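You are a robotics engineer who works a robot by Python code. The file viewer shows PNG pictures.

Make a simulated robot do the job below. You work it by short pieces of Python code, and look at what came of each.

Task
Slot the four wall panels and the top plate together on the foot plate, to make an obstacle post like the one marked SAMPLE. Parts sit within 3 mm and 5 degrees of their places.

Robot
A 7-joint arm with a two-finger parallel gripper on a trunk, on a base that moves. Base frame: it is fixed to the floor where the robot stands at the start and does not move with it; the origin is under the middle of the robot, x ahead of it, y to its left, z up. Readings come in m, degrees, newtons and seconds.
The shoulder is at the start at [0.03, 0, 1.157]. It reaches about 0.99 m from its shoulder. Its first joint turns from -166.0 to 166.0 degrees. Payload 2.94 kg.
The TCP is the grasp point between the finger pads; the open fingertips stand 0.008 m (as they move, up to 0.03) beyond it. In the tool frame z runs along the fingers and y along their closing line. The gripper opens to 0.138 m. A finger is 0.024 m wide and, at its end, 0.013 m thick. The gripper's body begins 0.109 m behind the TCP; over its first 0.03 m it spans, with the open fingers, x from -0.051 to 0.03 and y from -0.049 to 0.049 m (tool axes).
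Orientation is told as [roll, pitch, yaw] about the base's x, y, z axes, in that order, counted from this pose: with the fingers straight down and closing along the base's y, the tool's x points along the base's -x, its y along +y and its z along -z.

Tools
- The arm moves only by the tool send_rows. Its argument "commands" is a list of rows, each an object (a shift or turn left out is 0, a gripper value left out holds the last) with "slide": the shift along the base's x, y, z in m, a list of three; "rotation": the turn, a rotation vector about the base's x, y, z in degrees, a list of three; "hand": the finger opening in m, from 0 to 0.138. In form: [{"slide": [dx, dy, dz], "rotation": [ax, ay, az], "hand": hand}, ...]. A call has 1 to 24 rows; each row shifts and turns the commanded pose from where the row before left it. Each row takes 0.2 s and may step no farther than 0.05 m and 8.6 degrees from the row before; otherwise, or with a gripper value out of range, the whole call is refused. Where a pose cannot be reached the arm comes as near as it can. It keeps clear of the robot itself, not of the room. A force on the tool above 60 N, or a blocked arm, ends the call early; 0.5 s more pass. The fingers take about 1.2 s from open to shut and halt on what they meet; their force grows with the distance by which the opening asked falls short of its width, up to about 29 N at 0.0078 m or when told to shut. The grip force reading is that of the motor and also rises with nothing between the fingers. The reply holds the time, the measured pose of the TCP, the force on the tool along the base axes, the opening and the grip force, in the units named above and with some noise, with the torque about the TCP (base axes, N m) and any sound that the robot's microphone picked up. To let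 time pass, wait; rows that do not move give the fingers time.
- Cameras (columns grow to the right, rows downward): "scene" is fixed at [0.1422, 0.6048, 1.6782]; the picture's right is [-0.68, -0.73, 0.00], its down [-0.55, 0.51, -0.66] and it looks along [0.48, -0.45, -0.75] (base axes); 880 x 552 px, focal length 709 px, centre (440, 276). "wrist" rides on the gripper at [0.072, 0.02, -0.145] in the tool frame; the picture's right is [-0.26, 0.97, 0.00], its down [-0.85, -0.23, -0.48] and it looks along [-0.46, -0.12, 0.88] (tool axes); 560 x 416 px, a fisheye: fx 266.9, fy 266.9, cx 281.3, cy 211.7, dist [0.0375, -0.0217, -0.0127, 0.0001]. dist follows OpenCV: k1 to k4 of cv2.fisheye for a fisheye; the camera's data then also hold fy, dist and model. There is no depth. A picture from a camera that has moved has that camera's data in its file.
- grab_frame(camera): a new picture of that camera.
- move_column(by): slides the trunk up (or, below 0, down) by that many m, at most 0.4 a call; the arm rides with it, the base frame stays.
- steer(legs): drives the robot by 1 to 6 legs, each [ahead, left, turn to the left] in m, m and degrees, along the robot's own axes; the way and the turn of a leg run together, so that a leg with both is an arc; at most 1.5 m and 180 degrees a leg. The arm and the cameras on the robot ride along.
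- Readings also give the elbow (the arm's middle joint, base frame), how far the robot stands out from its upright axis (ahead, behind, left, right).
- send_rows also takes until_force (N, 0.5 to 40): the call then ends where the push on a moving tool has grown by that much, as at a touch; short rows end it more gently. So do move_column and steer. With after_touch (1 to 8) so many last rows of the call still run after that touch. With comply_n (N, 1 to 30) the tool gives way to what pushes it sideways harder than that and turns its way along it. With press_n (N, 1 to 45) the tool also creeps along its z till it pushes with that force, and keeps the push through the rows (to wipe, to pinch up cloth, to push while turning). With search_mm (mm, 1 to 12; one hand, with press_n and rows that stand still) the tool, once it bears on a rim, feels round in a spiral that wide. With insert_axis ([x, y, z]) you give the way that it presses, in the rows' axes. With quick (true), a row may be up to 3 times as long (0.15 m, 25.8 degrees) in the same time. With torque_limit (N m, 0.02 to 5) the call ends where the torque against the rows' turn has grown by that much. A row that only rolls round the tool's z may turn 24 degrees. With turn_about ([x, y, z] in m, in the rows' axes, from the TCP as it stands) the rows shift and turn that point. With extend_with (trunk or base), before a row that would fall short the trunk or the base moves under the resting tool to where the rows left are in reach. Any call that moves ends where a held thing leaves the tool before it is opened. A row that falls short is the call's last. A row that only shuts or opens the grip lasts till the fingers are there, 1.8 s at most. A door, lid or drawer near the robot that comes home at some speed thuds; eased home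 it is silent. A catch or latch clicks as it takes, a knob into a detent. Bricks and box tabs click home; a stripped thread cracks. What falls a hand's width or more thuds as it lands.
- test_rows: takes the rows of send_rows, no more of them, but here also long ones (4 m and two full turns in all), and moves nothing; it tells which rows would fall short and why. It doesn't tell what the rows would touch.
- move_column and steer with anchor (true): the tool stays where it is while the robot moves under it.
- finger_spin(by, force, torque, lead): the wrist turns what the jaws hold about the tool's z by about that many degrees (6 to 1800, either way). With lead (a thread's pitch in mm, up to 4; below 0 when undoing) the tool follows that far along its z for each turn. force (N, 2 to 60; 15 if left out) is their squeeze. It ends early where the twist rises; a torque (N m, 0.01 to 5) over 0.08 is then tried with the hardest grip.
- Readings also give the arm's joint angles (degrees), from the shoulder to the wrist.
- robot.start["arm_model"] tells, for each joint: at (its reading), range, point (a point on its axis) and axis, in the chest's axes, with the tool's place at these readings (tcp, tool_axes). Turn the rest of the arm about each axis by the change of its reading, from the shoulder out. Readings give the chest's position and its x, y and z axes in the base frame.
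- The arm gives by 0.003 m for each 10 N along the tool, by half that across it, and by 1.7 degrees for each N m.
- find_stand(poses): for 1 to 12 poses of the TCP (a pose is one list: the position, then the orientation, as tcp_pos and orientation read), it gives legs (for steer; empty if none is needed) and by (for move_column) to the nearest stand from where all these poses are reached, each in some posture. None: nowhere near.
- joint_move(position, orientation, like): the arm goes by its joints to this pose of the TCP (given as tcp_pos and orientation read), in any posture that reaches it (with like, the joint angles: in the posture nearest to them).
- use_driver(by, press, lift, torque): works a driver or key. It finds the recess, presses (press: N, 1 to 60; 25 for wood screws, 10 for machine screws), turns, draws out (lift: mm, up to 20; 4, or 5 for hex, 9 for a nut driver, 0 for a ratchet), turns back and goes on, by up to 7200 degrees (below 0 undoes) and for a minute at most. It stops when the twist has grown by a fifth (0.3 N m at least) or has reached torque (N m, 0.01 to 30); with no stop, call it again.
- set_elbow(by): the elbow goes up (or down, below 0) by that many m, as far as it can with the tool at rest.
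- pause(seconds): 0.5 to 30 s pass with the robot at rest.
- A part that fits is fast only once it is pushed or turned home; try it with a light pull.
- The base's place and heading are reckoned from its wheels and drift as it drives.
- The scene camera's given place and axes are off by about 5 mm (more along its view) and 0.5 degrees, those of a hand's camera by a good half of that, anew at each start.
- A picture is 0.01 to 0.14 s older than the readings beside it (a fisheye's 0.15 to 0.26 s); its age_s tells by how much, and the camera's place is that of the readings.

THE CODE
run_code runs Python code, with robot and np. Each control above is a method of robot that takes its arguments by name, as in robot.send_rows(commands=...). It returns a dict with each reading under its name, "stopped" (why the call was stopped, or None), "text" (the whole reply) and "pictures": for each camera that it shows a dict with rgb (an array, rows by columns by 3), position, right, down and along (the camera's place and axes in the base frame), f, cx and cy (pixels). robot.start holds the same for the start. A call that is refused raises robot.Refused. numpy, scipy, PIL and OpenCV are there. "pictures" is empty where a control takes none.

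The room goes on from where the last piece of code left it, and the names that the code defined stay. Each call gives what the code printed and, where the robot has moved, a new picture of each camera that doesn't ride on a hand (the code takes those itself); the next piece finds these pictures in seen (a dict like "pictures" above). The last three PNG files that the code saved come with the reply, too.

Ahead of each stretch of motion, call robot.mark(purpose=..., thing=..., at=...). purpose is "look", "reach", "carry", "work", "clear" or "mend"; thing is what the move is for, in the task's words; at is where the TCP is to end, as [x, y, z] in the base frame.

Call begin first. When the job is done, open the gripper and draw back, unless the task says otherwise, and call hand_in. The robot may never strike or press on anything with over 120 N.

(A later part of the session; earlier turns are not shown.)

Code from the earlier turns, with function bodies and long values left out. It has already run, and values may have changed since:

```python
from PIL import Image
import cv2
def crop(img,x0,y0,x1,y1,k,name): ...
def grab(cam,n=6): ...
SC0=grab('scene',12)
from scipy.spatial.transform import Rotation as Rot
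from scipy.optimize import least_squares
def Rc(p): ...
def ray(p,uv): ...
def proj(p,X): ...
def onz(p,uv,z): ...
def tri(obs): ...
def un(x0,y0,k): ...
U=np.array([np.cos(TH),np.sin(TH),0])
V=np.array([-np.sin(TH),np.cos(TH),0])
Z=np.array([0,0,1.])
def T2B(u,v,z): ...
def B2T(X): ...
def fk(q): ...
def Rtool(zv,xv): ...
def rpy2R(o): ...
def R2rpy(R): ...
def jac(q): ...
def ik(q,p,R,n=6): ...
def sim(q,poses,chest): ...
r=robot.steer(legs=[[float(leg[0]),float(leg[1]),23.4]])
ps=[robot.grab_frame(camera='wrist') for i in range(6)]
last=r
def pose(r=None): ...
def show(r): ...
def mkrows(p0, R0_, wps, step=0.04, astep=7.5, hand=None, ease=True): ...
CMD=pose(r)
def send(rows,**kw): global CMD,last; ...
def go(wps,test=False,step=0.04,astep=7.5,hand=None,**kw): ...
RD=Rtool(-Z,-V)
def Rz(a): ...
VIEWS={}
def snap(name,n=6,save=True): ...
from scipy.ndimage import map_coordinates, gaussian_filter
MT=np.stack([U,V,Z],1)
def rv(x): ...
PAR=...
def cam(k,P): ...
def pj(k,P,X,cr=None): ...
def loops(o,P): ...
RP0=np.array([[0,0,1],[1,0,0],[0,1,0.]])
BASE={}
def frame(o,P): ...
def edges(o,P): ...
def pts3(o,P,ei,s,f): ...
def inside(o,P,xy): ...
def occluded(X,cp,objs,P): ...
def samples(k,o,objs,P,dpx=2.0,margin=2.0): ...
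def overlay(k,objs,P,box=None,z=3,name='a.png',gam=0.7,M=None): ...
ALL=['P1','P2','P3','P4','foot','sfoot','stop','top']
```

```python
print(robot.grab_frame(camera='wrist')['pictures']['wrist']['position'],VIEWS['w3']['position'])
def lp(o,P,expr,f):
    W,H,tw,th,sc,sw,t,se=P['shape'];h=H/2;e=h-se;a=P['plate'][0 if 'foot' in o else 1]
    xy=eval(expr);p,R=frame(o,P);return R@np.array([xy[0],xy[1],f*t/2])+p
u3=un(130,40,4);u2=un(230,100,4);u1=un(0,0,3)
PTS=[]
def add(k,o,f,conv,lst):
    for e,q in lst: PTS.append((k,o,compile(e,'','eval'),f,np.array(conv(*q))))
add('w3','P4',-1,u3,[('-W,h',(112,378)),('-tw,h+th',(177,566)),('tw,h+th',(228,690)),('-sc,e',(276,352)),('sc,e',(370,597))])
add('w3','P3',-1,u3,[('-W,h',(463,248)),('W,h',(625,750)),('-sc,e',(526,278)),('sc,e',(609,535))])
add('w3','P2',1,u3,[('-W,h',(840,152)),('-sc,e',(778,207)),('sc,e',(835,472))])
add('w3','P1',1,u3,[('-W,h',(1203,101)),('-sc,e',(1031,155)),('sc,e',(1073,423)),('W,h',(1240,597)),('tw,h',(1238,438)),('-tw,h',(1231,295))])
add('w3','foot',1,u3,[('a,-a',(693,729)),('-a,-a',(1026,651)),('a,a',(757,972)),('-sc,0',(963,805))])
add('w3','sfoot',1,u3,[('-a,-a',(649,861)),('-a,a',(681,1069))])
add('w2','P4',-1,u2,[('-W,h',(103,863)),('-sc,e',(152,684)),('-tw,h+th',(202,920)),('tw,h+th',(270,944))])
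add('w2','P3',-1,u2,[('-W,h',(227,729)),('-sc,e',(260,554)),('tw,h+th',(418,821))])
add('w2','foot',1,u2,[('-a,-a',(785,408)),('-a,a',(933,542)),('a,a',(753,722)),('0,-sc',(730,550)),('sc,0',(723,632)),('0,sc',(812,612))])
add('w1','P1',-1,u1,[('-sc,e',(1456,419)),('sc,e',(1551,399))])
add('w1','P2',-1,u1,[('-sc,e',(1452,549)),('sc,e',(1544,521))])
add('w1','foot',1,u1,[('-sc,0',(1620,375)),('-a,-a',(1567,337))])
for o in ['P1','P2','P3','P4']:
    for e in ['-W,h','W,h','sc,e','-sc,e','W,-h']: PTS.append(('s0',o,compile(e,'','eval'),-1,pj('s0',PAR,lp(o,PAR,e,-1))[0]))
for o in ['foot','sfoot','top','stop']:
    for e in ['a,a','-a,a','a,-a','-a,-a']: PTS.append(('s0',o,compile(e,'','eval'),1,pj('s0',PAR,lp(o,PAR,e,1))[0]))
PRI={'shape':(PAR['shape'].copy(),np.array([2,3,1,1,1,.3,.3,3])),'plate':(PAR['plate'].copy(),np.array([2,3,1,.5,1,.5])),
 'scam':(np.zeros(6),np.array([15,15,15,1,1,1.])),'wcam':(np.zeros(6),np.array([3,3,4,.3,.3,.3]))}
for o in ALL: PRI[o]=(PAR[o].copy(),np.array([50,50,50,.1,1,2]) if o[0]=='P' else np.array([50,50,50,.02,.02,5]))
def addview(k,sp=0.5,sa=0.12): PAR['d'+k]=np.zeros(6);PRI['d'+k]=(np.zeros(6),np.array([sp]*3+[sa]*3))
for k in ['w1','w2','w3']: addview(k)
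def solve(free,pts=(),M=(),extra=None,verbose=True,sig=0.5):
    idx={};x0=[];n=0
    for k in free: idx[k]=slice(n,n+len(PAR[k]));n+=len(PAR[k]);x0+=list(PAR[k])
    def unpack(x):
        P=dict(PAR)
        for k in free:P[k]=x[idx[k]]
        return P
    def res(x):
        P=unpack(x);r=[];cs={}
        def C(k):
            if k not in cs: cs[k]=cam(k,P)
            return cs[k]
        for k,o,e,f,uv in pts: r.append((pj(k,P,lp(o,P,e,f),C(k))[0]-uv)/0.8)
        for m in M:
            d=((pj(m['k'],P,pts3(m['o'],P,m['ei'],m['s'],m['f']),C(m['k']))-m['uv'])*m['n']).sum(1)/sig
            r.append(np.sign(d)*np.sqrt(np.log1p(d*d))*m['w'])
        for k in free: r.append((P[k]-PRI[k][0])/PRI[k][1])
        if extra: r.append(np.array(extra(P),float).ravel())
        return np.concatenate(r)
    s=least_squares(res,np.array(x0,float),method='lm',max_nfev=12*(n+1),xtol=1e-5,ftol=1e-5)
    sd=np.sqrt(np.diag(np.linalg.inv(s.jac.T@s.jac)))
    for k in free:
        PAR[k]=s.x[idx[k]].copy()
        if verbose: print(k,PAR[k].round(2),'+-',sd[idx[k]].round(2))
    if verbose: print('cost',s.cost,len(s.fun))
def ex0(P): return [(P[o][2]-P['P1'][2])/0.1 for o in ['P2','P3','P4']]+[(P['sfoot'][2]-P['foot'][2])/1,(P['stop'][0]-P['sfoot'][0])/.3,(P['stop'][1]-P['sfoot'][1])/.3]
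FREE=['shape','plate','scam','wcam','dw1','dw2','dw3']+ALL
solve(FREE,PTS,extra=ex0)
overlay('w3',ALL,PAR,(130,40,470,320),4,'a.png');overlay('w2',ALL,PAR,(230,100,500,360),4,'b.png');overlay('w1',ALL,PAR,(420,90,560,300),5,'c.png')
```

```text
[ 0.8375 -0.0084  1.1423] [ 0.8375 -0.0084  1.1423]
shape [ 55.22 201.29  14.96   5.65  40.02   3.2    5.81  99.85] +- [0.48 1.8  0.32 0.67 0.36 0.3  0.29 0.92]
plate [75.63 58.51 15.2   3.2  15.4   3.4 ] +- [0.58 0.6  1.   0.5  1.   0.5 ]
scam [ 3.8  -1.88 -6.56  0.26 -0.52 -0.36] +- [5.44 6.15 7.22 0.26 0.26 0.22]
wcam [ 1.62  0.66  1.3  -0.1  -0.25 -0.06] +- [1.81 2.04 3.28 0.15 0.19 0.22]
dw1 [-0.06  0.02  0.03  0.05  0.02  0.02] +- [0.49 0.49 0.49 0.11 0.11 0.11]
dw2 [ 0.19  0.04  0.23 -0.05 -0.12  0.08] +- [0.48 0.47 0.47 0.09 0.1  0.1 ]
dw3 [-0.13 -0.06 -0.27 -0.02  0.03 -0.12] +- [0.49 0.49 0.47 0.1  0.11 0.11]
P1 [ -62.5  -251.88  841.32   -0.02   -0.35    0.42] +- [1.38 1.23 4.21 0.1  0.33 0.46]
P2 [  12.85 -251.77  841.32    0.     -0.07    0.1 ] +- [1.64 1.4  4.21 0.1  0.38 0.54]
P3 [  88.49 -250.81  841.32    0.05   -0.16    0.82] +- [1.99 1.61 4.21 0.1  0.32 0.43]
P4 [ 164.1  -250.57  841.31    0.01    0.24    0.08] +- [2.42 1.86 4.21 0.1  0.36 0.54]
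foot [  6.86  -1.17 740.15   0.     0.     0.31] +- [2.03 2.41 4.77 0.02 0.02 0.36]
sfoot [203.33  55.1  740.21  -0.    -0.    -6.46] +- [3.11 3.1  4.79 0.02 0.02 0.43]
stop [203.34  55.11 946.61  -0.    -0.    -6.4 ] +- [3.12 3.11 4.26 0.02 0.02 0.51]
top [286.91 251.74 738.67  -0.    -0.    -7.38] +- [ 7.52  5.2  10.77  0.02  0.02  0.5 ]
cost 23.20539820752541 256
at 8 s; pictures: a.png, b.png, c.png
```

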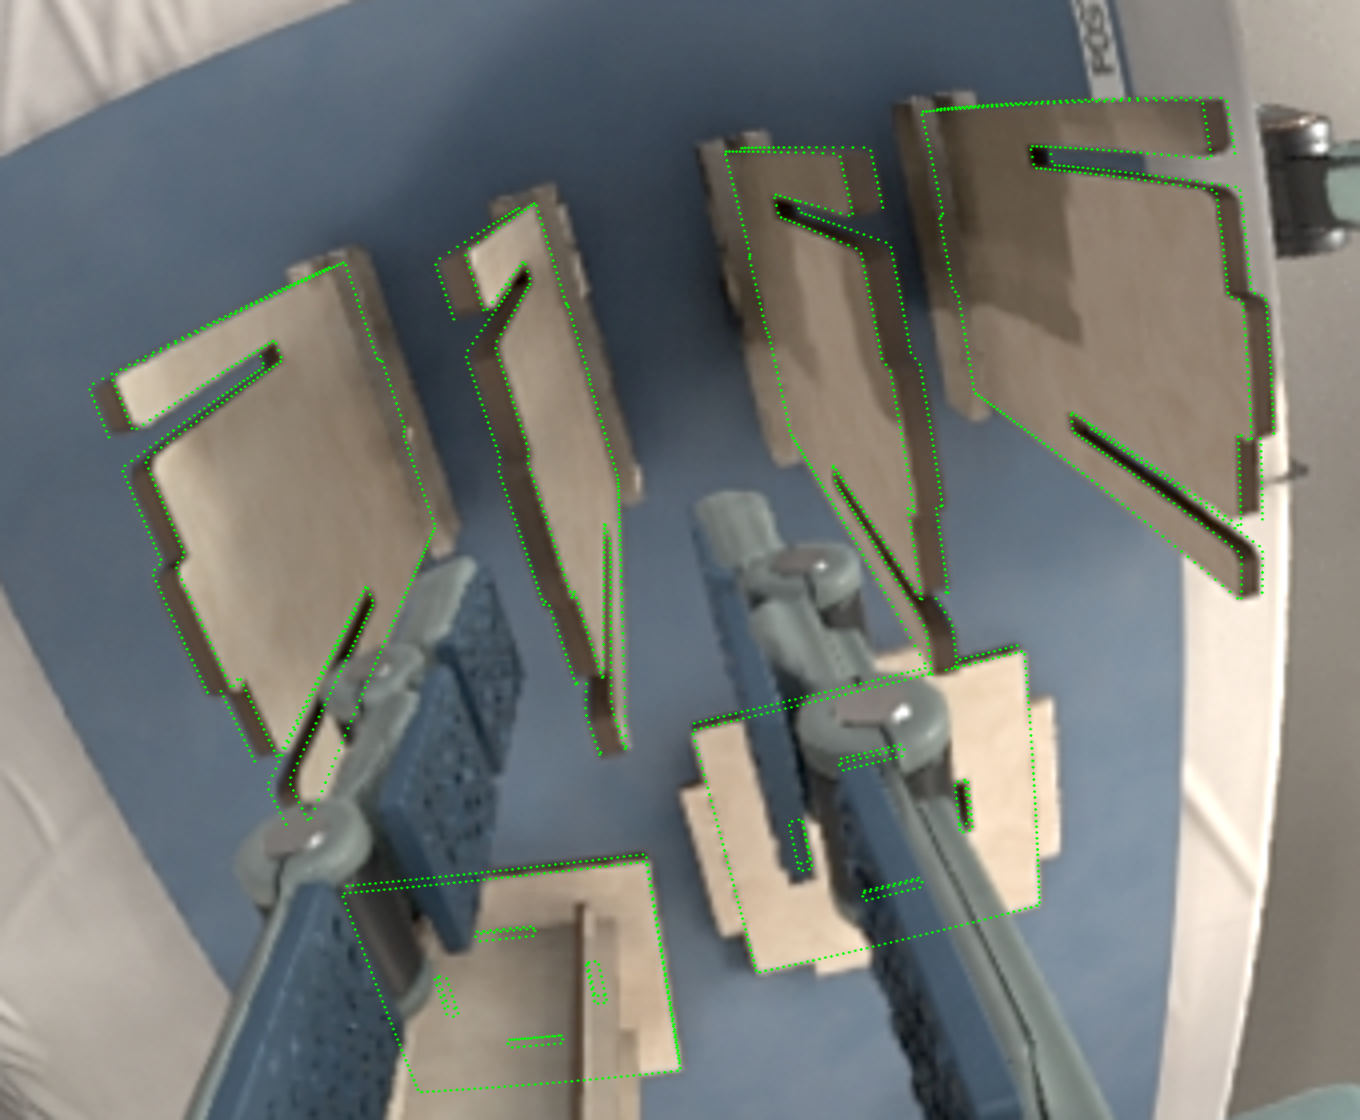

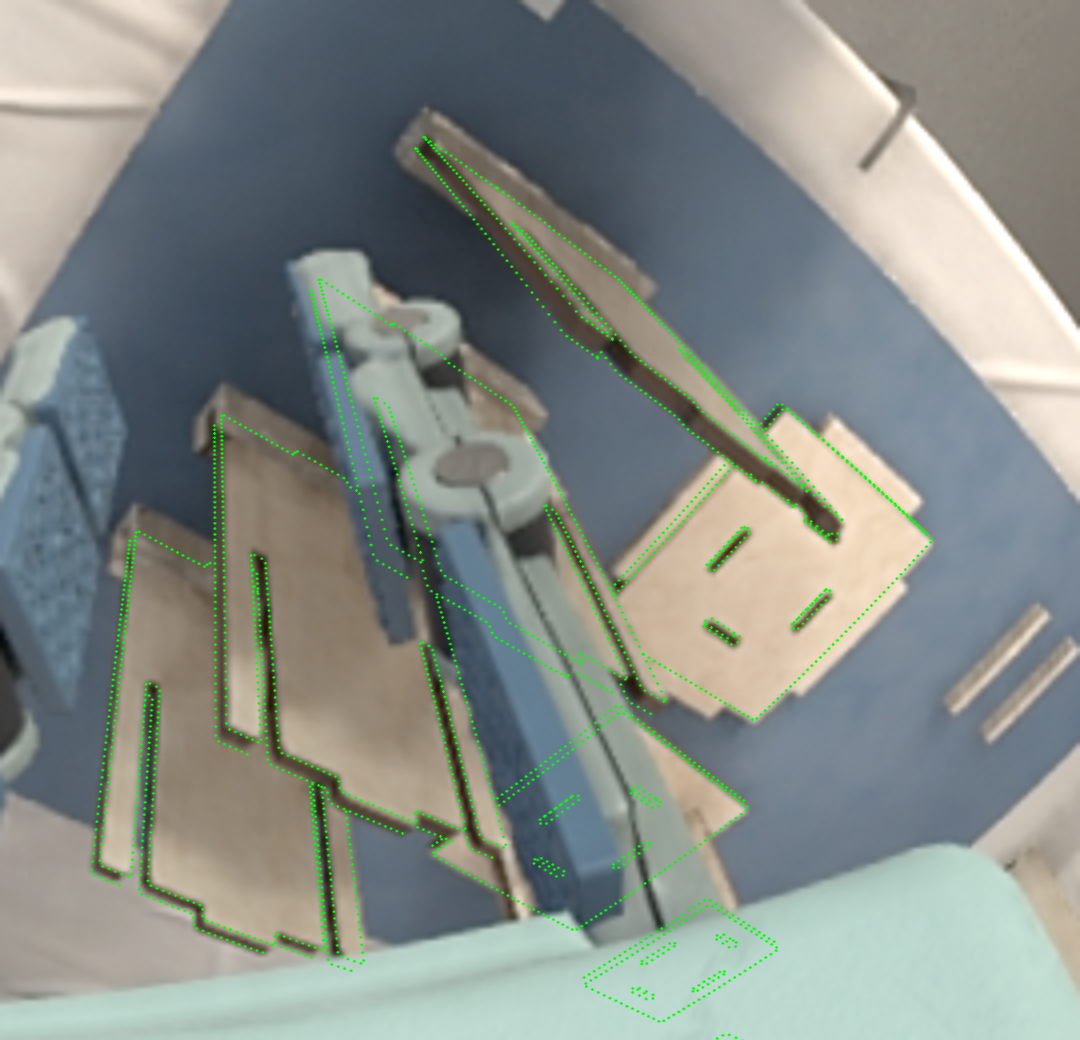

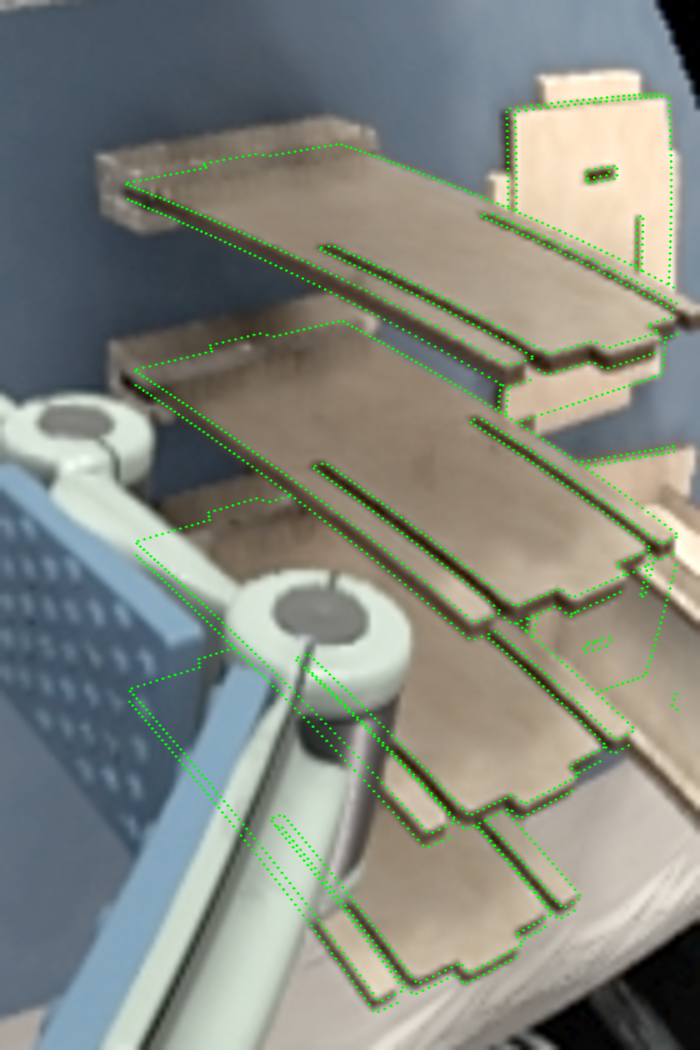

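```python
def polymask(polys,k=3,shape=(416,560)):
    m=np.zeros(shape,np.uint8)
    for p in polys: cv2.fillPoly(m,[np.round(np.array(p)/k).astype(np.int32)],1)
    return cv2.dilate(m,np.ones((7,7),np.uint8))>0
BODY=[(190,1248),(255,1080),(460,1060),(1110,985),(1260,965),(1410,930),(1460,960),(1560,1170),(1680,1248)]
G35=[[(510,1060),(520,985),(585,805),(565,760),(600,720),(635,720),(650,675),(630,635),(690,590),(710,545),(755,533),(785,625),(745,835),(718,835),(718,870),(695,890),(665,1060)],[(905,495),(965,488),(975,528),(1030,530),(1045,620),(1095,630),(1108,715),(1235,995),(1095,995),(1010,785),(982,785)]]
G138=[[(1160,470),(1225,465),(1260,510),(1345,510),(1355,565),(1410,615),(1500,625),(1480,810),(1450,830),(1410,940),(1260,970),(1265,920),(1338,775),(1165,585)],[(525,632),(570,720),(445,965),(470,1060),(385,1085),(270,900),(375,750)]]
yy,xx=np.mgrid[:416,:560];RIM=np.hypot(xx-281,yy-211)>277
MASK={'w1':polymask([BODY]+G138)|RIM,'w2':polymask([BODY]+G35)|RIM,'w3':polymask([BODY]+G35)|RIM}
def sampleocc(X,cp,P):
    p,R=frame('sfoot',P);x=(X-p)@R;d=(cp-p)@R-x
    lo=(np.array([-57,-57,-5])-x)/d;hi=(np.array([57,57,198])-x)/d
    a=np.minimum(lo,hi).max(1);b=np.maximum(lo,hi).min(1);return (a<b)&(b>0)&(a<1)
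def measure(k,objs,rng=2.0,only=None,filt=None):
    w=VIEWS[k];im=w['rgb'].astype(float);out=[];cr=cam(k,PAR)
    for o in (only or objs):
        ei,s,f,uv=samples(k,o,objs,PAR)
        if len(ei)==0: continue
        X=pts3(o,PAR,ei,s,f);ok=np.ones(len(ei),bool)
        if k in MASK: ok&=~MASK[k][uv[:,1].round().astype(int),uv[:,0].round().astype(int)]
        if o!='stop': ok&=~sampleocc(X,cr[0],PAR)
        if o in('P1','P2','P3','P4'): ok&=X[:,2]>785
        if o=='foot': ok&=(ei>=4)|(np.abs(s-.5)>0.36)
        if o[0]!='P': ok&=(f==1)
        if filt: ok&=filt(o,X,ei,s,f)
        ei,s,f,uv,X=ei[ok],s[ok],f[ok],uv[ok],X[ok]
        if len(ei)==0: continue
        A,B=edges(o,PAR);p,R=frame(o,PAR);tg=(B-A)[ei];tg=tg/np.linalg.norm(tg,axis=1)[:,None]
        T3=np.c_[tg,0*s]@R.T;N3=np.c_[tg[:,1],-tg[:,0],0*s]@R.T
        t2=pj(k,PAR,X+T3*.1,cr)-uv;t2/=np.linalg.norm(t2,axis=1)[:,None];n=np.c_[t2[:,1],-t2[:,0]]
        n*=np.sign(((pj(k,PAR,X+N3*.1,cr)-uv)*n).sum(1))[:,None]
        sidevis=((cr[0]-X)*N3).sum(1)>0;facevis=((cr[0]-X)@R[:,2])*f>0
        ds=np.arange(-rng-1,rng+1.01,0.125)
        prof=0
        for tt in(-.7,0,.7):
            q=uv[:,None]+n[:,None]*ds[None,:,None]+t2[:,None]*tt
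            prof=prof+np.stack([map_coordinates(im[...,c],[q[...,1],q[...,0]],order=3,mode='nearest') for c in range(3)],-1)/3
        g=prof[:,8:]-prof[:,:-8];dd=ds[4:-4];mag=np.linalg.norm(g,axis=2);lum=g@np.array([.6,.3,.1])
        keep=[];pos=[]
        # direction from the side strip to the background for rear silhouettes
        sg=np.sign(((pj(k,PAR,X+R[:,2]*f[:,None]*.1,cr)-uv)*n).sum(1))
        for i in range(len(ei)):
            m=mag[i].copy()
            if facevis[i] and (sidevis[i] or o[0]!='P'): m[lum[i]>0]=0
            if not facevis[i]: m[g[i,:,2]*sg[i]<0]=0
            pk=[j for j in range(1,len(m)-1) if m[j]>m[j-1]>0 and m[j]>=m[j+1]>0 and abs(dd[j])<=rng and m[j]>7]
            if not pk: continue
            j=max(pk,key=lambda j:m[j]*np.exp(-.5*(dd[j]/rng)**2))
            keep.append(i);pos.append(dd[j]+0.125*0.5*(m[j-1]-m[j+1])/(m[j-1]-2*m[j]+m[j+1]))
        if not keep: continue
        keep=np.array(keep);pos=np.array(pos);key=ei[keep]*2+(f[keep]>0);cnt=np.bincount(key)[key]
        out.append(dict(k=k,o=o,ei=ei[keep],s=s[keep],f=f[keep],uv=uv[keep]+n[keep]*pos[:,None],n=n[keep],w=np.sqrt(1/(1+cnt/8))*1.4,d=pos))
    return out
PRI['shape'][1][:]=[2,3,1,1,1,.7,1,3]
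import time
t0=time.time()
for it,rg in enumerate((2.5,1.5)):
    MS={k:measure(k,ALL,rg) for k in ['s0','w1','w2','w3']}
    solve(FREE,M=sum(MS.values(),[]),extra=ex0,verbose=it==1)
print(time.time()-t0,{k:np.median(np.abs(np.concatenate([m['d'] for m in MS[k]]))) for k in MS})
overlay('w3',ALL,PAR,(130,40,470,320),4,'a.png',M=MS['w3']);overlay('w2',ALL,PAR,(230,100,500,360),4,'b.png',M=MS['w2'])
```

```text
shape [ 55.66 200.01  15.33   7.83  40.28   3.06   5.75 101.7 ] +- [0.28 2.99 0.14 0.11 0.2  0.05 0.05 0.62]
plate [75.93 58.68 15.13  3.07 15.3   3.19] +- [0.39 0.31 0.21 0.1  0.17 0.07]
scam [-0.42  4.7  -4.64  0.47 -0.36 -0.34] +- [3.45 3.52 5.29 0.11 0.15 0.16]
wcam [ 0.52  1.56  1.73 -0.1   0.   -0.24] +- [1.26 1.85 3.18 0.08 0.12 0.19]
dw1 [-0.33 -0.    0.17  0.07 -0.05  0.11] +- [0.47 0.48 0.39 0.08 0.08 0.07]
dw2 [ 0.67  0.24  0.29 -0.2  -0.12  0.26] +- [0.42 0.41 0.35 0.07 0.08 0.07]
dw3 [-0.34 -0.24 -0.46  0.03  0.13 -0.33] +- [0.48 0.47 0.37 0.08 0.08 0.07]
P1 [ -62.87 -250.62  841.64    0.02    0.03    0.49] +- [0.97 0.85 4.02 0.07 0.07 0.22]
P2 [  12.8  -250.11  841.66    0.02   -0.09    0.5 ] +- [1.28 1.05 4.02 0.08 0.08 0.22]
P3 [  88.23 -249.47  841.62   -0.03   -0.04    0.47] +- [1.62 1.28 4.02 0.08 0.09 0.22]
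P4 [ 163.94 -248.84  841.66   -0.02   -0.17    0.49] +- [1.97 1.53 4.02 0.07 0.1  0.23]
foot [  5.87   1.67 739.13   0.     0.     0.46] +- [1.71 1.85 4.2  0.02 0.02 0.23]
sfoot [201.81  56.93 739.23   0.     0.    -6.67] +- [2.56 2.44 4.2  0.02 0.02 0.26]
stop [201.71  56.79 948.68   0.     0.    -6.66] +- [2.56 2.44 3.77 0.02 0.02 0.28]
top [284.13 253.42 739.37   0.    -0.    -7.31] +- [3.53 3.44 4.58 0.02 0.02 0.27]
cost 247.57598870964512 3884
6.155060291290283 {'s0': np.float64(0.09316458133606845), 'w1': np.float64(0.0897625897960869), 'w2': np.float64(0.1666616003795673), 'w3': np.float64(0.1318740498955202)}
at 8 s; pictures: a.png, b.png
```

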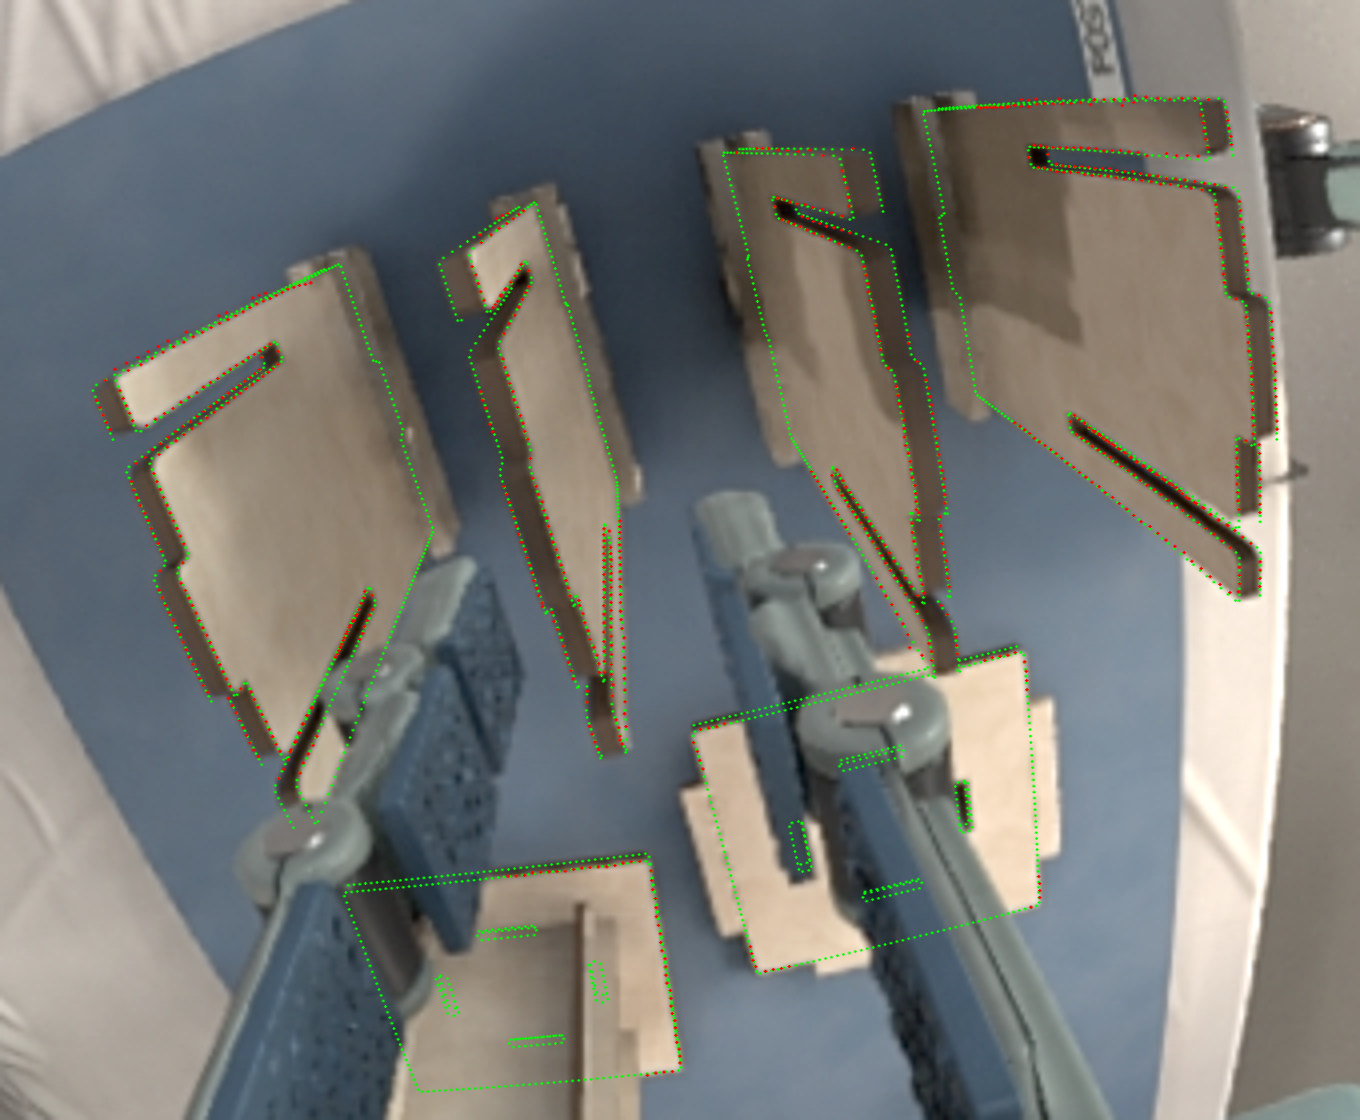

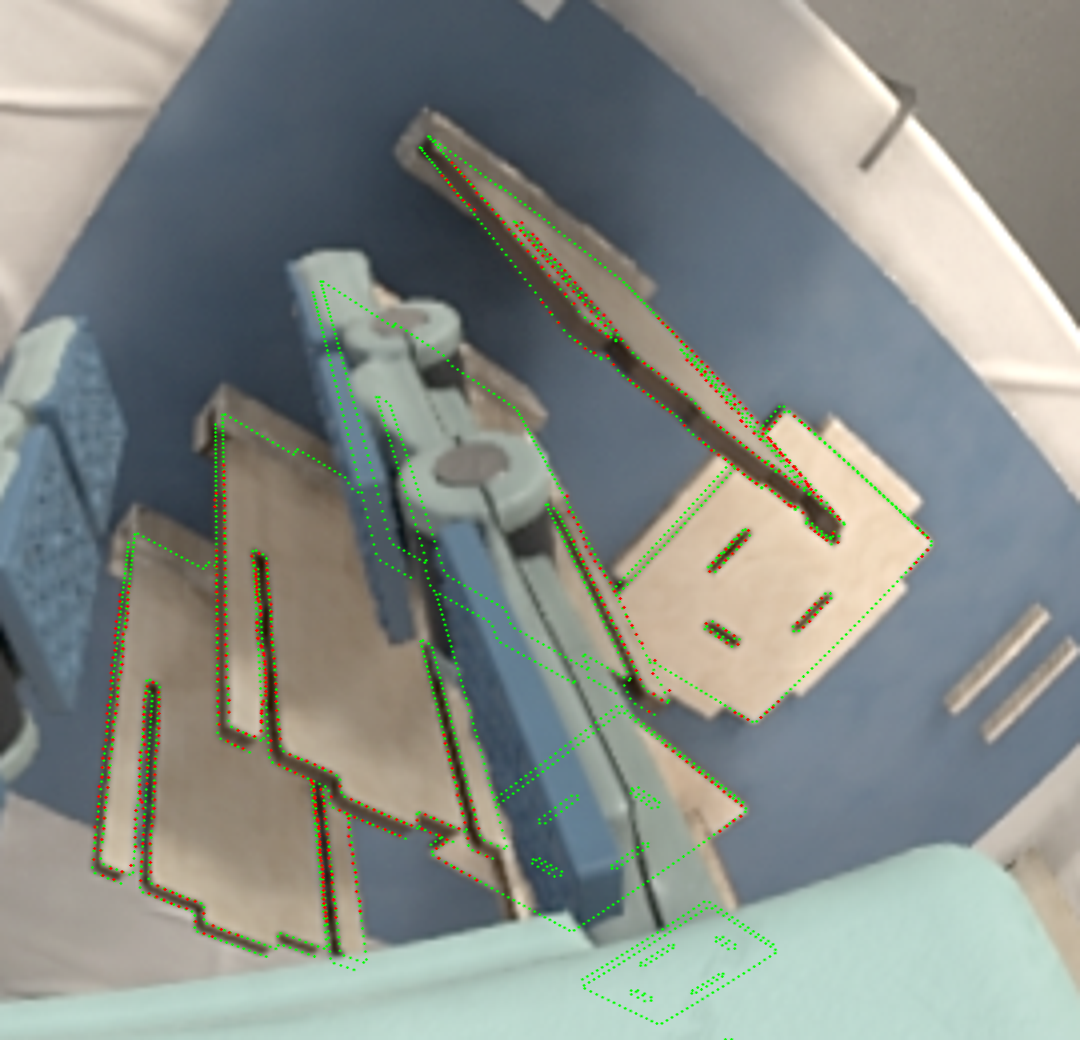

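```python
for i in range(2):
    last=robot.pause(seconds=0.5);show(last)
    w=robot.grab_frame(camera='wrist')['pictures']['wrist'];p,R=pose();print(B2T(w['position']),R.T@(w['position']-p),Rot.from_matrix(R.T@Rc(w)).as_rotvec(degrees=True),Rot.from_matrix(Rc(w)@Rc(VIEWS['w3']).T).as_rotvec(degrees=True)@MT)
snap('4',save=False);addview('w4');MASK['w4']=MASK['w3']
for rg in(2.5,1.5):
    MS['w4']=measure('w4',ALL,rg);solve(['dw4'],M=MS['w4'])
print(cam('w3',PAR)[0],cam('w4',PAR)[0],Rot.from_matrix(cam('w4',PAR)[1]@cam('w3',PAR)[1].T).as_rotvec(degrees=True))
overlay('w4',[],PAR,(200,150,360,290),8,'a.png')
overlay('w1',[],PAR,(100,140,480,330),4,'b.png')
overlay('s4',[],PAR,(345,0,455,180),7,'c.png')
```

```text
t 8.2 T [ 0.0755 -0.2456  0.9959] rpy [-0.1, 0.0, 113.7] F(uvz) [-0.1 -0.4 -0.1] M [-0.01 -0.02  0.  ] w 0.0346 g 0.1 stop None
   q [-0.7, 41.7, 16.2, 78.0, -12.2, 61.9, -72.0] chest [0.311, -0.2705, 1.1556]
   > mean force: [0.12, 0.16, -0.1]
[ 0.0566 -0.3179  1.142 ] [ 0.0723  0.0189 -0.1461] [-19.8374 -26.005  102.8686] [ 0.0109 -0.076  -0.2241]
t 8.7 T [ 0.0756 -0.2457  0.9959] rpy [-0.1, 0.0, 113.7] F(uvz) [ 0.4  0.  -0.3] M [-0.01  0.05  0.02] w 0.0346 g 0.1 stop None
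   q [-0.7, 41.6, 16.2, 78.0, -12.2, 61.9, -72.0] chest [0.311, -0.2705, 1.1556]
   > mean force: [0.26, 0.02, -0.44]
[ 0.0566 -0.318   1.1421] [ 0.0722  0.019  -0.1462] [-19.8273 -26.0219 102.8791] [ 0.013  -0.0894 -0.2389]
dw4 [ 1.03 -0.22 -0.25  0.17 -0.01  0.27] +- [0.13 0.14 0.08 0.03 0.03 0.02]
cost 107.34281674914125 951
dw4 [ 1.   -0.16 -0.24  0.16 -0.02  0.28] +- [0.13 0.14 0.08 0.03 0.03 0.02]
cost 81.1537012698186 952
[  56.9575 -315.9927 1141.0597] [  57.6413 -315.9445 1141.0763] [ 0.1475 -0.241   0.366 ]
at 9 s; pictures: scene, a.png, b.png, c.png
```

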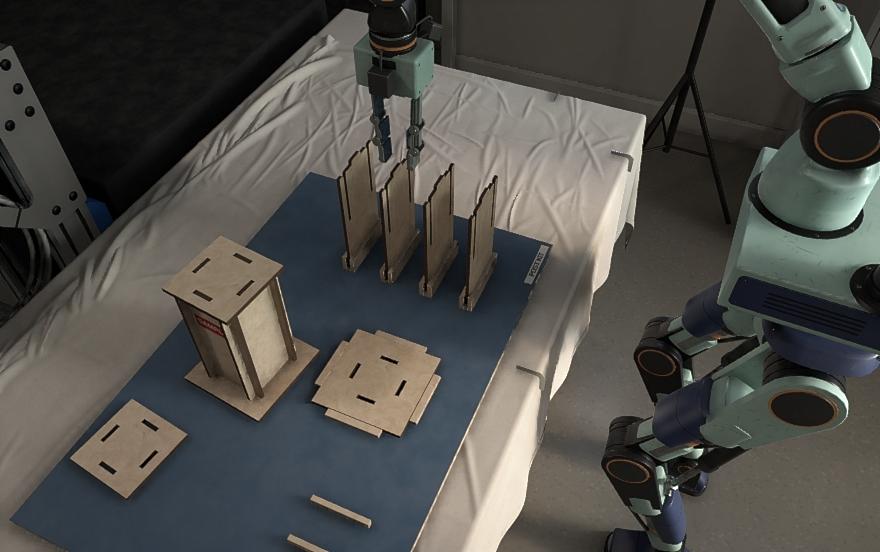

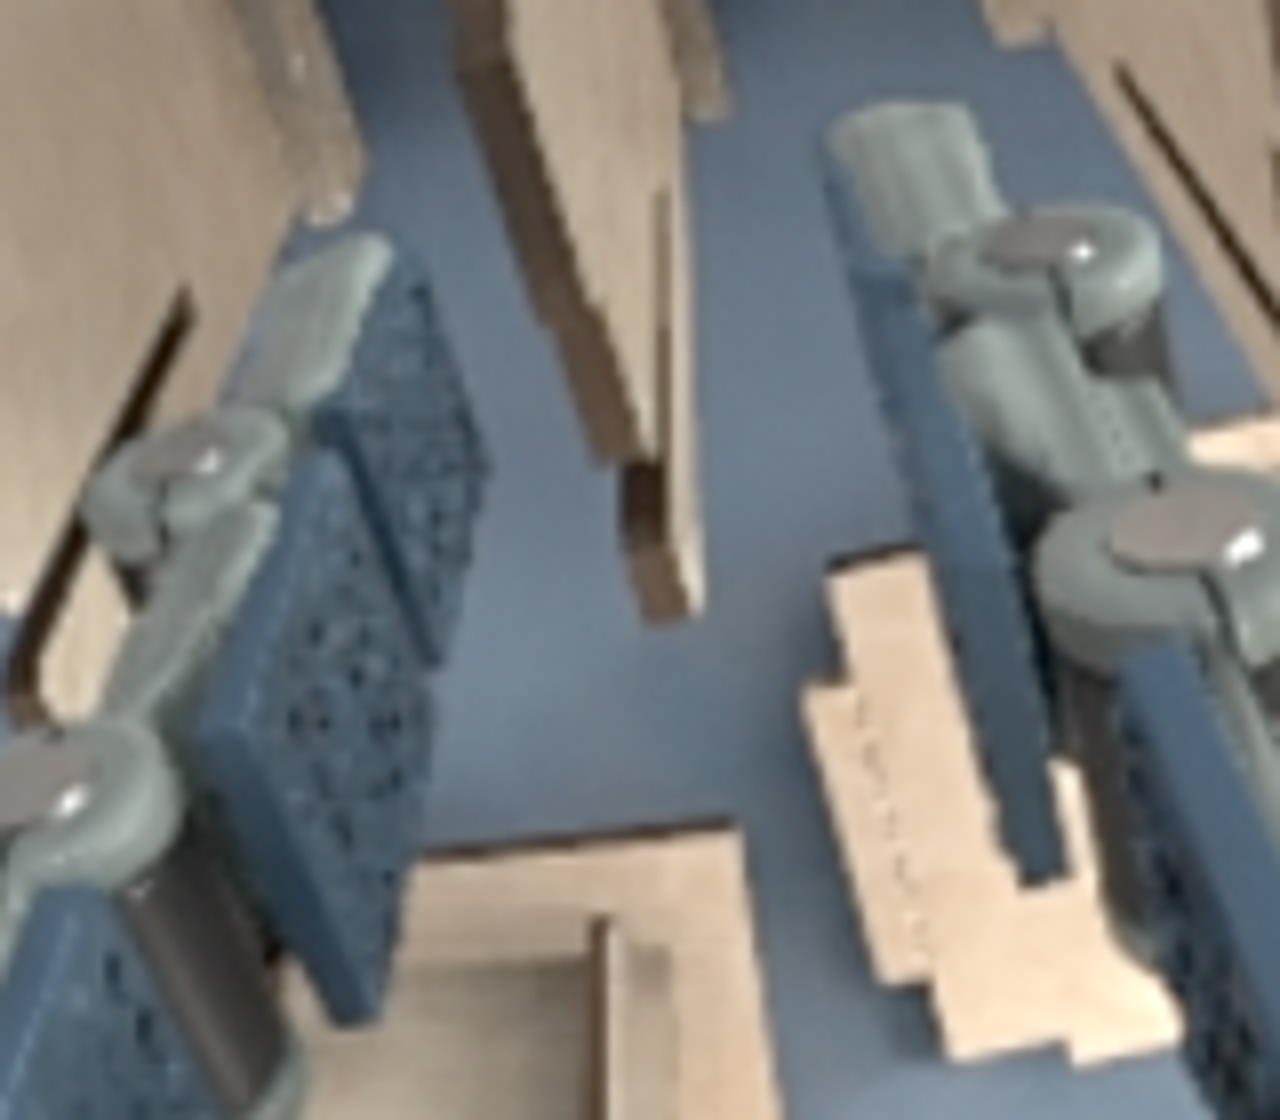

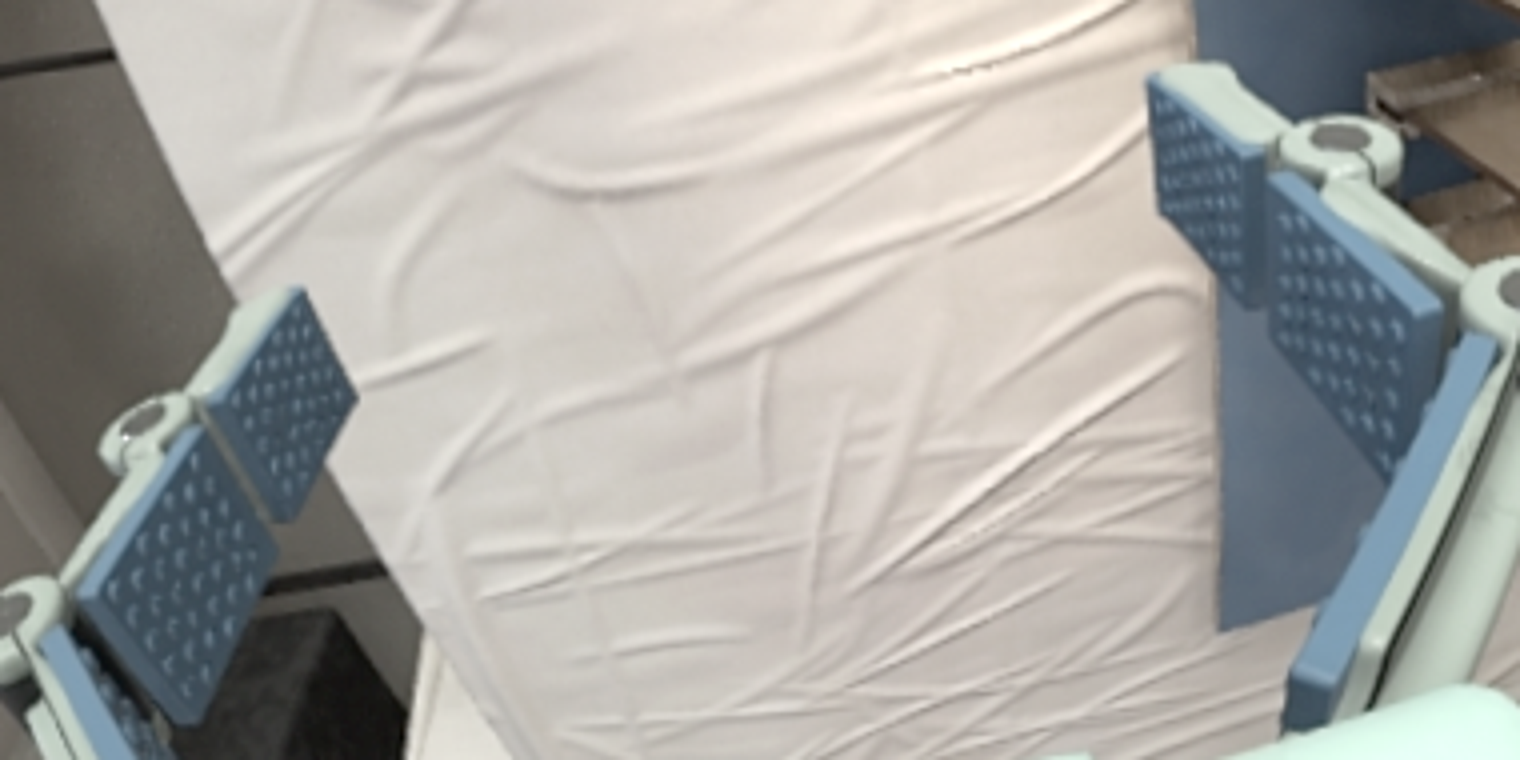

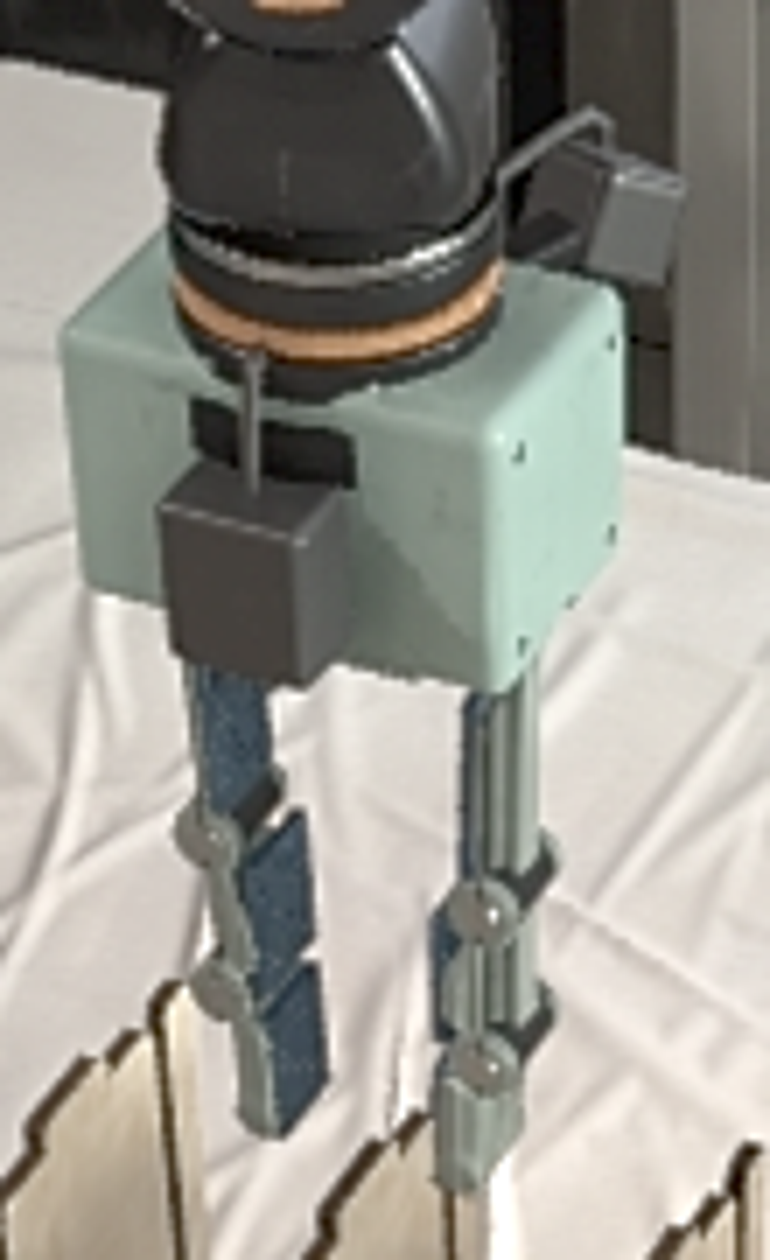

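```python
for k in['w2','w3']: PRI['d'+k][1][:]=[1,1,1,.3,.3,.4]
PRI['dw1'][1][:]=[1,1,.7,.12,.12,.25]; PRI['dw4'][1][:]=[.4,.4,.4,.08,.08,.08]
def ex0(P): return [(P[o][2]-P['P1'][2])/0.1 for o in ['P2','P3','P4']]+[(P['sfoot'][2]-P['foot'][2])/1,(P['stop'][0]-P['sfoot'][0])/.3,(P['stop'][1]-P['sfoot'][1])/.3,(P['P4'][0]-P['P1'][0]-225)/0.4]
solve(FREE+['dw4'],M=sum(MS.values(),[]),extra=ex0)
RCT=Rot.from_rotvec([-19.83,-26.0,102.8],degrees=True).as_matrix();PCT=np.array([72,20,-145.])
def toolray(uv):
    c=PAR['wcam'];w=dict(VIEWS['w4']);R=RCT@rv(c[3:]);w.update(position=PCT+RCT@c[:3],right=R[:,0],down=R[:,1],along=R[:,2]);return ray(w,np.array(uv)+.5)
def onplane(od,ax,val): o,d=od;return o+d*(val-o[ax])/d[ax]
c8=un(200,150,8);c4=un(100,140,4)
for q,x,y in [(c8(415,245),12,-17.3),(c8(492,467),-12,-17.3),(c8(815,135),12,17.3),(c4(303,287),12,-69),(c4(358,397),-12,-69),(c4(1147,80),12,69),(c4(1160,212),-12,69)]:
    print(onplane(toolray(q),0,x).round(1),onplane(toolray(q),1,y).round(1))
def vray(k,uv):
    p,R=cam(k,PAR);w=dict(VIEWS[k]);w.update(position=p,right=R[:,0],down=R[:,1],along=R[:,2]);return w,np.array(uv)+.5
c7=un(345,0,7)
X,e=tri([vray('w4',c8(415,245)),vray('s4',c7(329,1092))]);print(X,e,X-B2T(pose()[0])*1000)
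X,e=tri([vray('w4',c8(492,467)),vray('s4',c7(283,1139))]);print(X,e,X-B2T(pose()[0])*1000)
print('cam box',onplane(ray(*vray('s4',c7(685,183))),0,75.6-32)-B2T(pose()[0])*1000)
```

```text
shape [ 55.2  199.99  15.2    7.75  40.     3.07   5.75 100.84] +- [0.11 2.99 0.09 0.09 0.08 0.03 0.03 0.36]
plate [75.36 58.25 15.02  3.04 15.19  3.17] +- [0.16 0.15 0.2  0.1  0.15 0.07]
scam [-2.54  1.61  2.89  0.49 -0.15 -0.13] +- [3.59 3.31 3.22 0.11 0.17 0.18]
wcam [ 1.52  0.06  0.15 -0.18  0.01 -0.16] +- [0.86 1.91 3.2  0.07 0.13 0.21]
dw1 [-0.52  0.02  0.22  0.01  0.02 -0.11] +- [0.9  0.89 0.47 0.08 0.08 0.08]
dw2 [ 1.06  0.54  0.44 -0.34 -0.07  0.05] +- [0.56 0.6  0.42 0.08 0.08 0.08]
dw3 [-1.27 -0.15 -0.32 -0.09  0.15 -0.58] +- [0.4  0.4  0.34 0.07 0.08 0.08]
P1 [ -64.16 -252.28  844.01   -0.01    0.04    0.21] +- [0.8  0.92 3.85 0.06 0.07 0.24]
P2 [  10.97 -252.18  844.01   -0.     -0.09    0.2 ] +- [0.84 1.12 3.85 0.07 0.07 0.24]
P3 [  85.8  -251.97  843.99   -0.07   -0.04    0.17] +- [0.91 1.37 3.85 0.07 0.08 0.24]
P4 [ 160.87 -251.7   844.03   -0.04   -0.15    0.16] +- [0.97 1.63 3.85 0.07 0.09 0.25]
foot [  5.28  -2.42 742.85   0.     0.     0.18] +- [1.47 1.26 3.64 0.02 0.02 0.25]
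sfoot [200.06  51.49 742.89   0.     0.    -6.92] +- [1.77 1.91 3.64 0.02 0.02 0.27]
stop [200.    51.39 950.7    0.     0.    -6.94] +- [1.78 1.92 3.6  0.02 0.02 0.3 ]
top [282.95 245.93 742.53   0.    -0.    -7.59] +- [2.79 2.4  4.1  0.02 0.02 0.29]
dw4 [ 0.11 -0.06 -0.09  0.04 -0.    0.04] +- [0.36 0.37 0.33 0.07 0.07 0.07]
cost 310.880524054635 4837
[ 12.  -15.5  22.2] [  9.  -17.3  30.5]
[-12.  -16.3  26.3] [-14.3 -17.3  31. ]
[12.  19.3 24.2] [-45.5  17.3 187.6]
[ 12.  -67.2   2.9] [ 10.8 -69.    5.8]
[-12.  -68.7   5.4] [-12.3 -69.    5.9]
[12.  70.5  2. ] [13.8 69.  -2.4]
[-12.   71.4   4.7] [-7.9 69.  -2.6]
[  93.6059 -255.7332  969.0893] [0.036, 0.036] [ 18.0175 -10.0123 -26.8107]
[  93.437  -233.9925  971.6197] [0.6008, 0.6008] [ 17.8487  11.7283 -24.2803]
cam box [-31.9883 -93.9039 162.0834]
at 9 s; pictures: none, as the robot has not moved
```

```python
STILL=[{'slide':[0,0,0]}]
def go(wps,test=False,step=0.04,astep=7.5,hand=None,still=0,**kw):
    global CMD
    CMD=pose()
    rows=mkrows(*CMD,wps,step,astep,hand)+STILL*still
    if test: print(len(rows),robot.test_rows(commands=rows[:24])['text']);return
    return send(rows,**kw)
def Tm(u,v,z): return T2B(u/1000,v/1000,z/1000)
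def mark(p,t,X): robot.mark(purpose=p,thing=t,at=np.round(X,4).tolist())
RD=Rz(0.2)@Rtool(-Z,-V)
g=Tm(85.3,-252.4,930)
mark('reach','wall panel',g)
go([(g,RD)],step=0.025,still=2)
snap('5',save=False);addview('w5',.4,.08);MASK['w5']=MASK['w3']
for rg in(3,2,1.5):
    MS['w5']=measure('w5',ALL,rg);solve(['dw5'],M=MS['w5'],verbose=rg==1.5)
def toolvis(k):
    p,R=cam(k,PAR);Rt=R@(RCT@rv(PAR['wcam'][3:])).T;return p-Rt@PCT,Rt
print(toolvis('w4')[0],toolvis('w5')[0])
overlay('w5',ALL,PAR,(60,20,540,340),3,'a.png',M=MS['w5'])
```

```text
t 10.0 T [ 0.0858 -0.2519  0.9327] rpy [0.2, 0.0, 113.7] F(uvz) [ 0.9 -0.2  0.7] M [-0.03 -0.03  0.01] w 0.0346 g 0.0 stop None
   q [-0.8, 48.3, 15.1, 77.5, -13.6, 56.1, -72.0] chest [0.3109, -0.2705, 1.1556]
   > mean force: [0.07, -0.17, -0.28]
   > joints allow a turn about the tool's z of: [280.0, -120.0]
   meas-cmd (uvz mm) [0.5 0.5 2.7] deg [-0.   0.2  0. ]
dw5 [ 2.04 -0.21 -0.6   0.02  0.12 -0.09] +- [0.07 0.08 0.05 0.02 0.02 0.02]
cost 111.58421356523806 1391
[  75.3062 -245.3976  996.9986] [  86.8249 -250.972   931.3557]
at 10 s; pictures: scene, a.png
```

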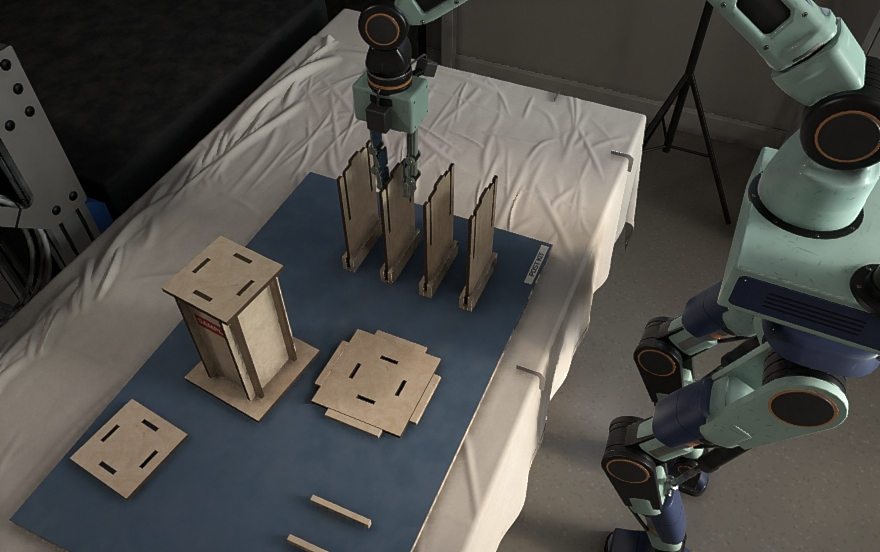

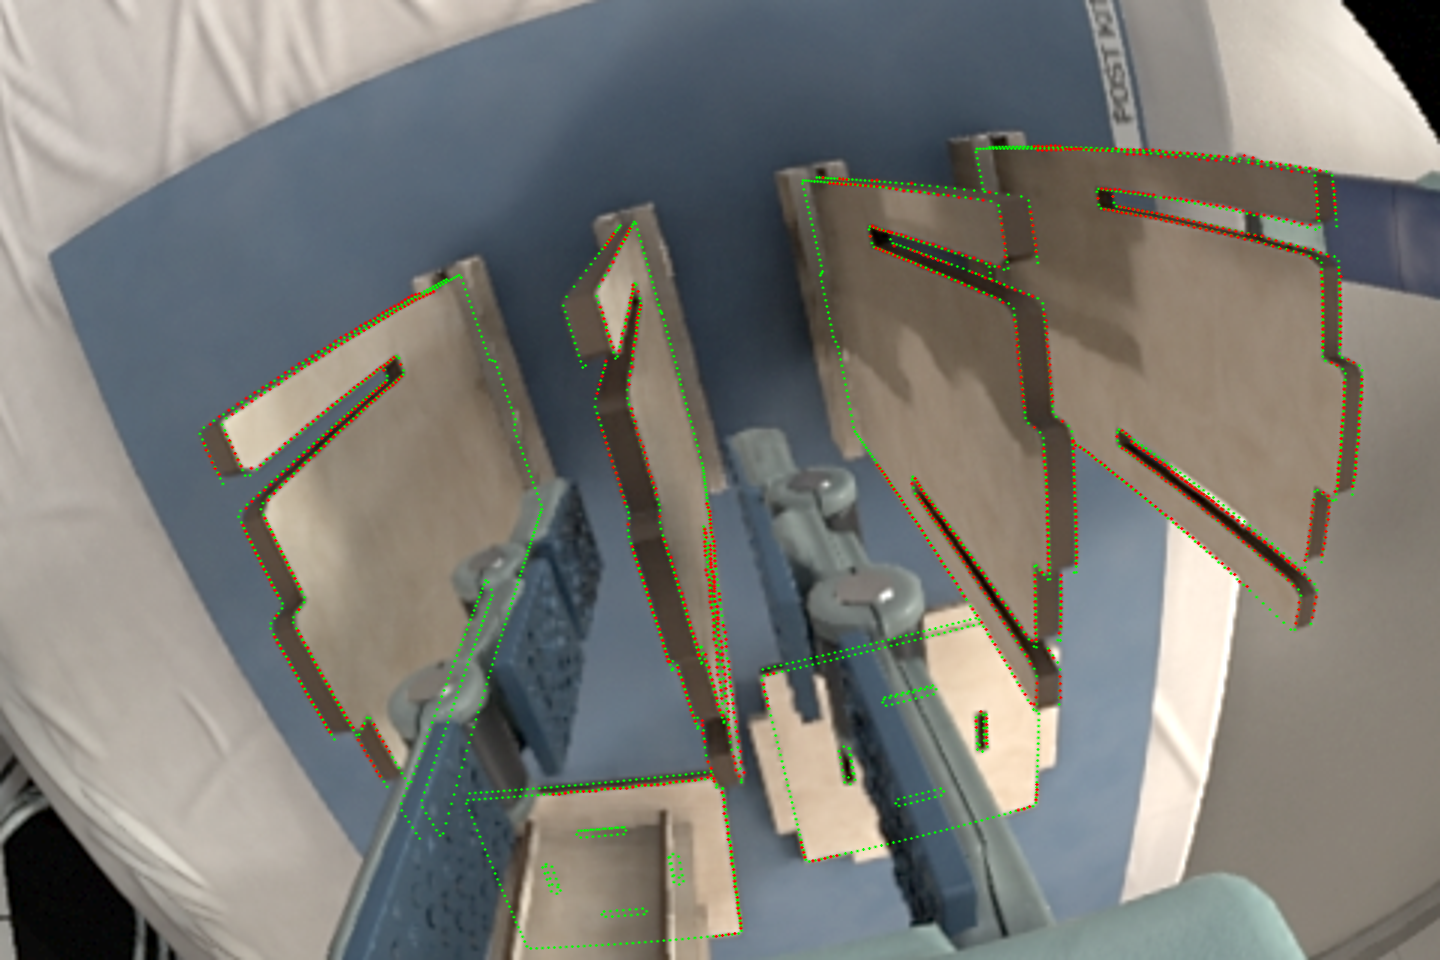

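```python
CMD=pose()
send([{'slide':(-0.001*U).tolist(),'hand':0.0},{'hand':0.0}]+STILL*2)
snap('6',save=False);addview('w6',.6,.1)
overlay('w6',[],PAR,(60,20,540,380),3,'a.png')
overlay('s6',ALL,PAR,(325,80,475,300),6,'b.png')
```

```text
t 11.3 T [ 0.0859 -0.2519  0.9327] rpy [0.2, 0.0, 113.7] F(uvz) [-0.5 -0.3  0.6] M [ 0.01 -0.    0.  ] w 0.006 g 27.7 stop None
   q [-0.8, 48.2, 15.1, 77.5, -13.6, 56.1, -72.0] chest [0.311, -0.2705, 1.1556]
   > mean force: [0.11, -0.15, 0.12]
   > joints allow a turn about the tool's z of: [280.0, -120.0]
   meas-cmd (uvz mm) [ 1.1 -0.   0. ] deg [0. 0. 0.]
at 11 s; pictures: scene, a.png, b.png
```

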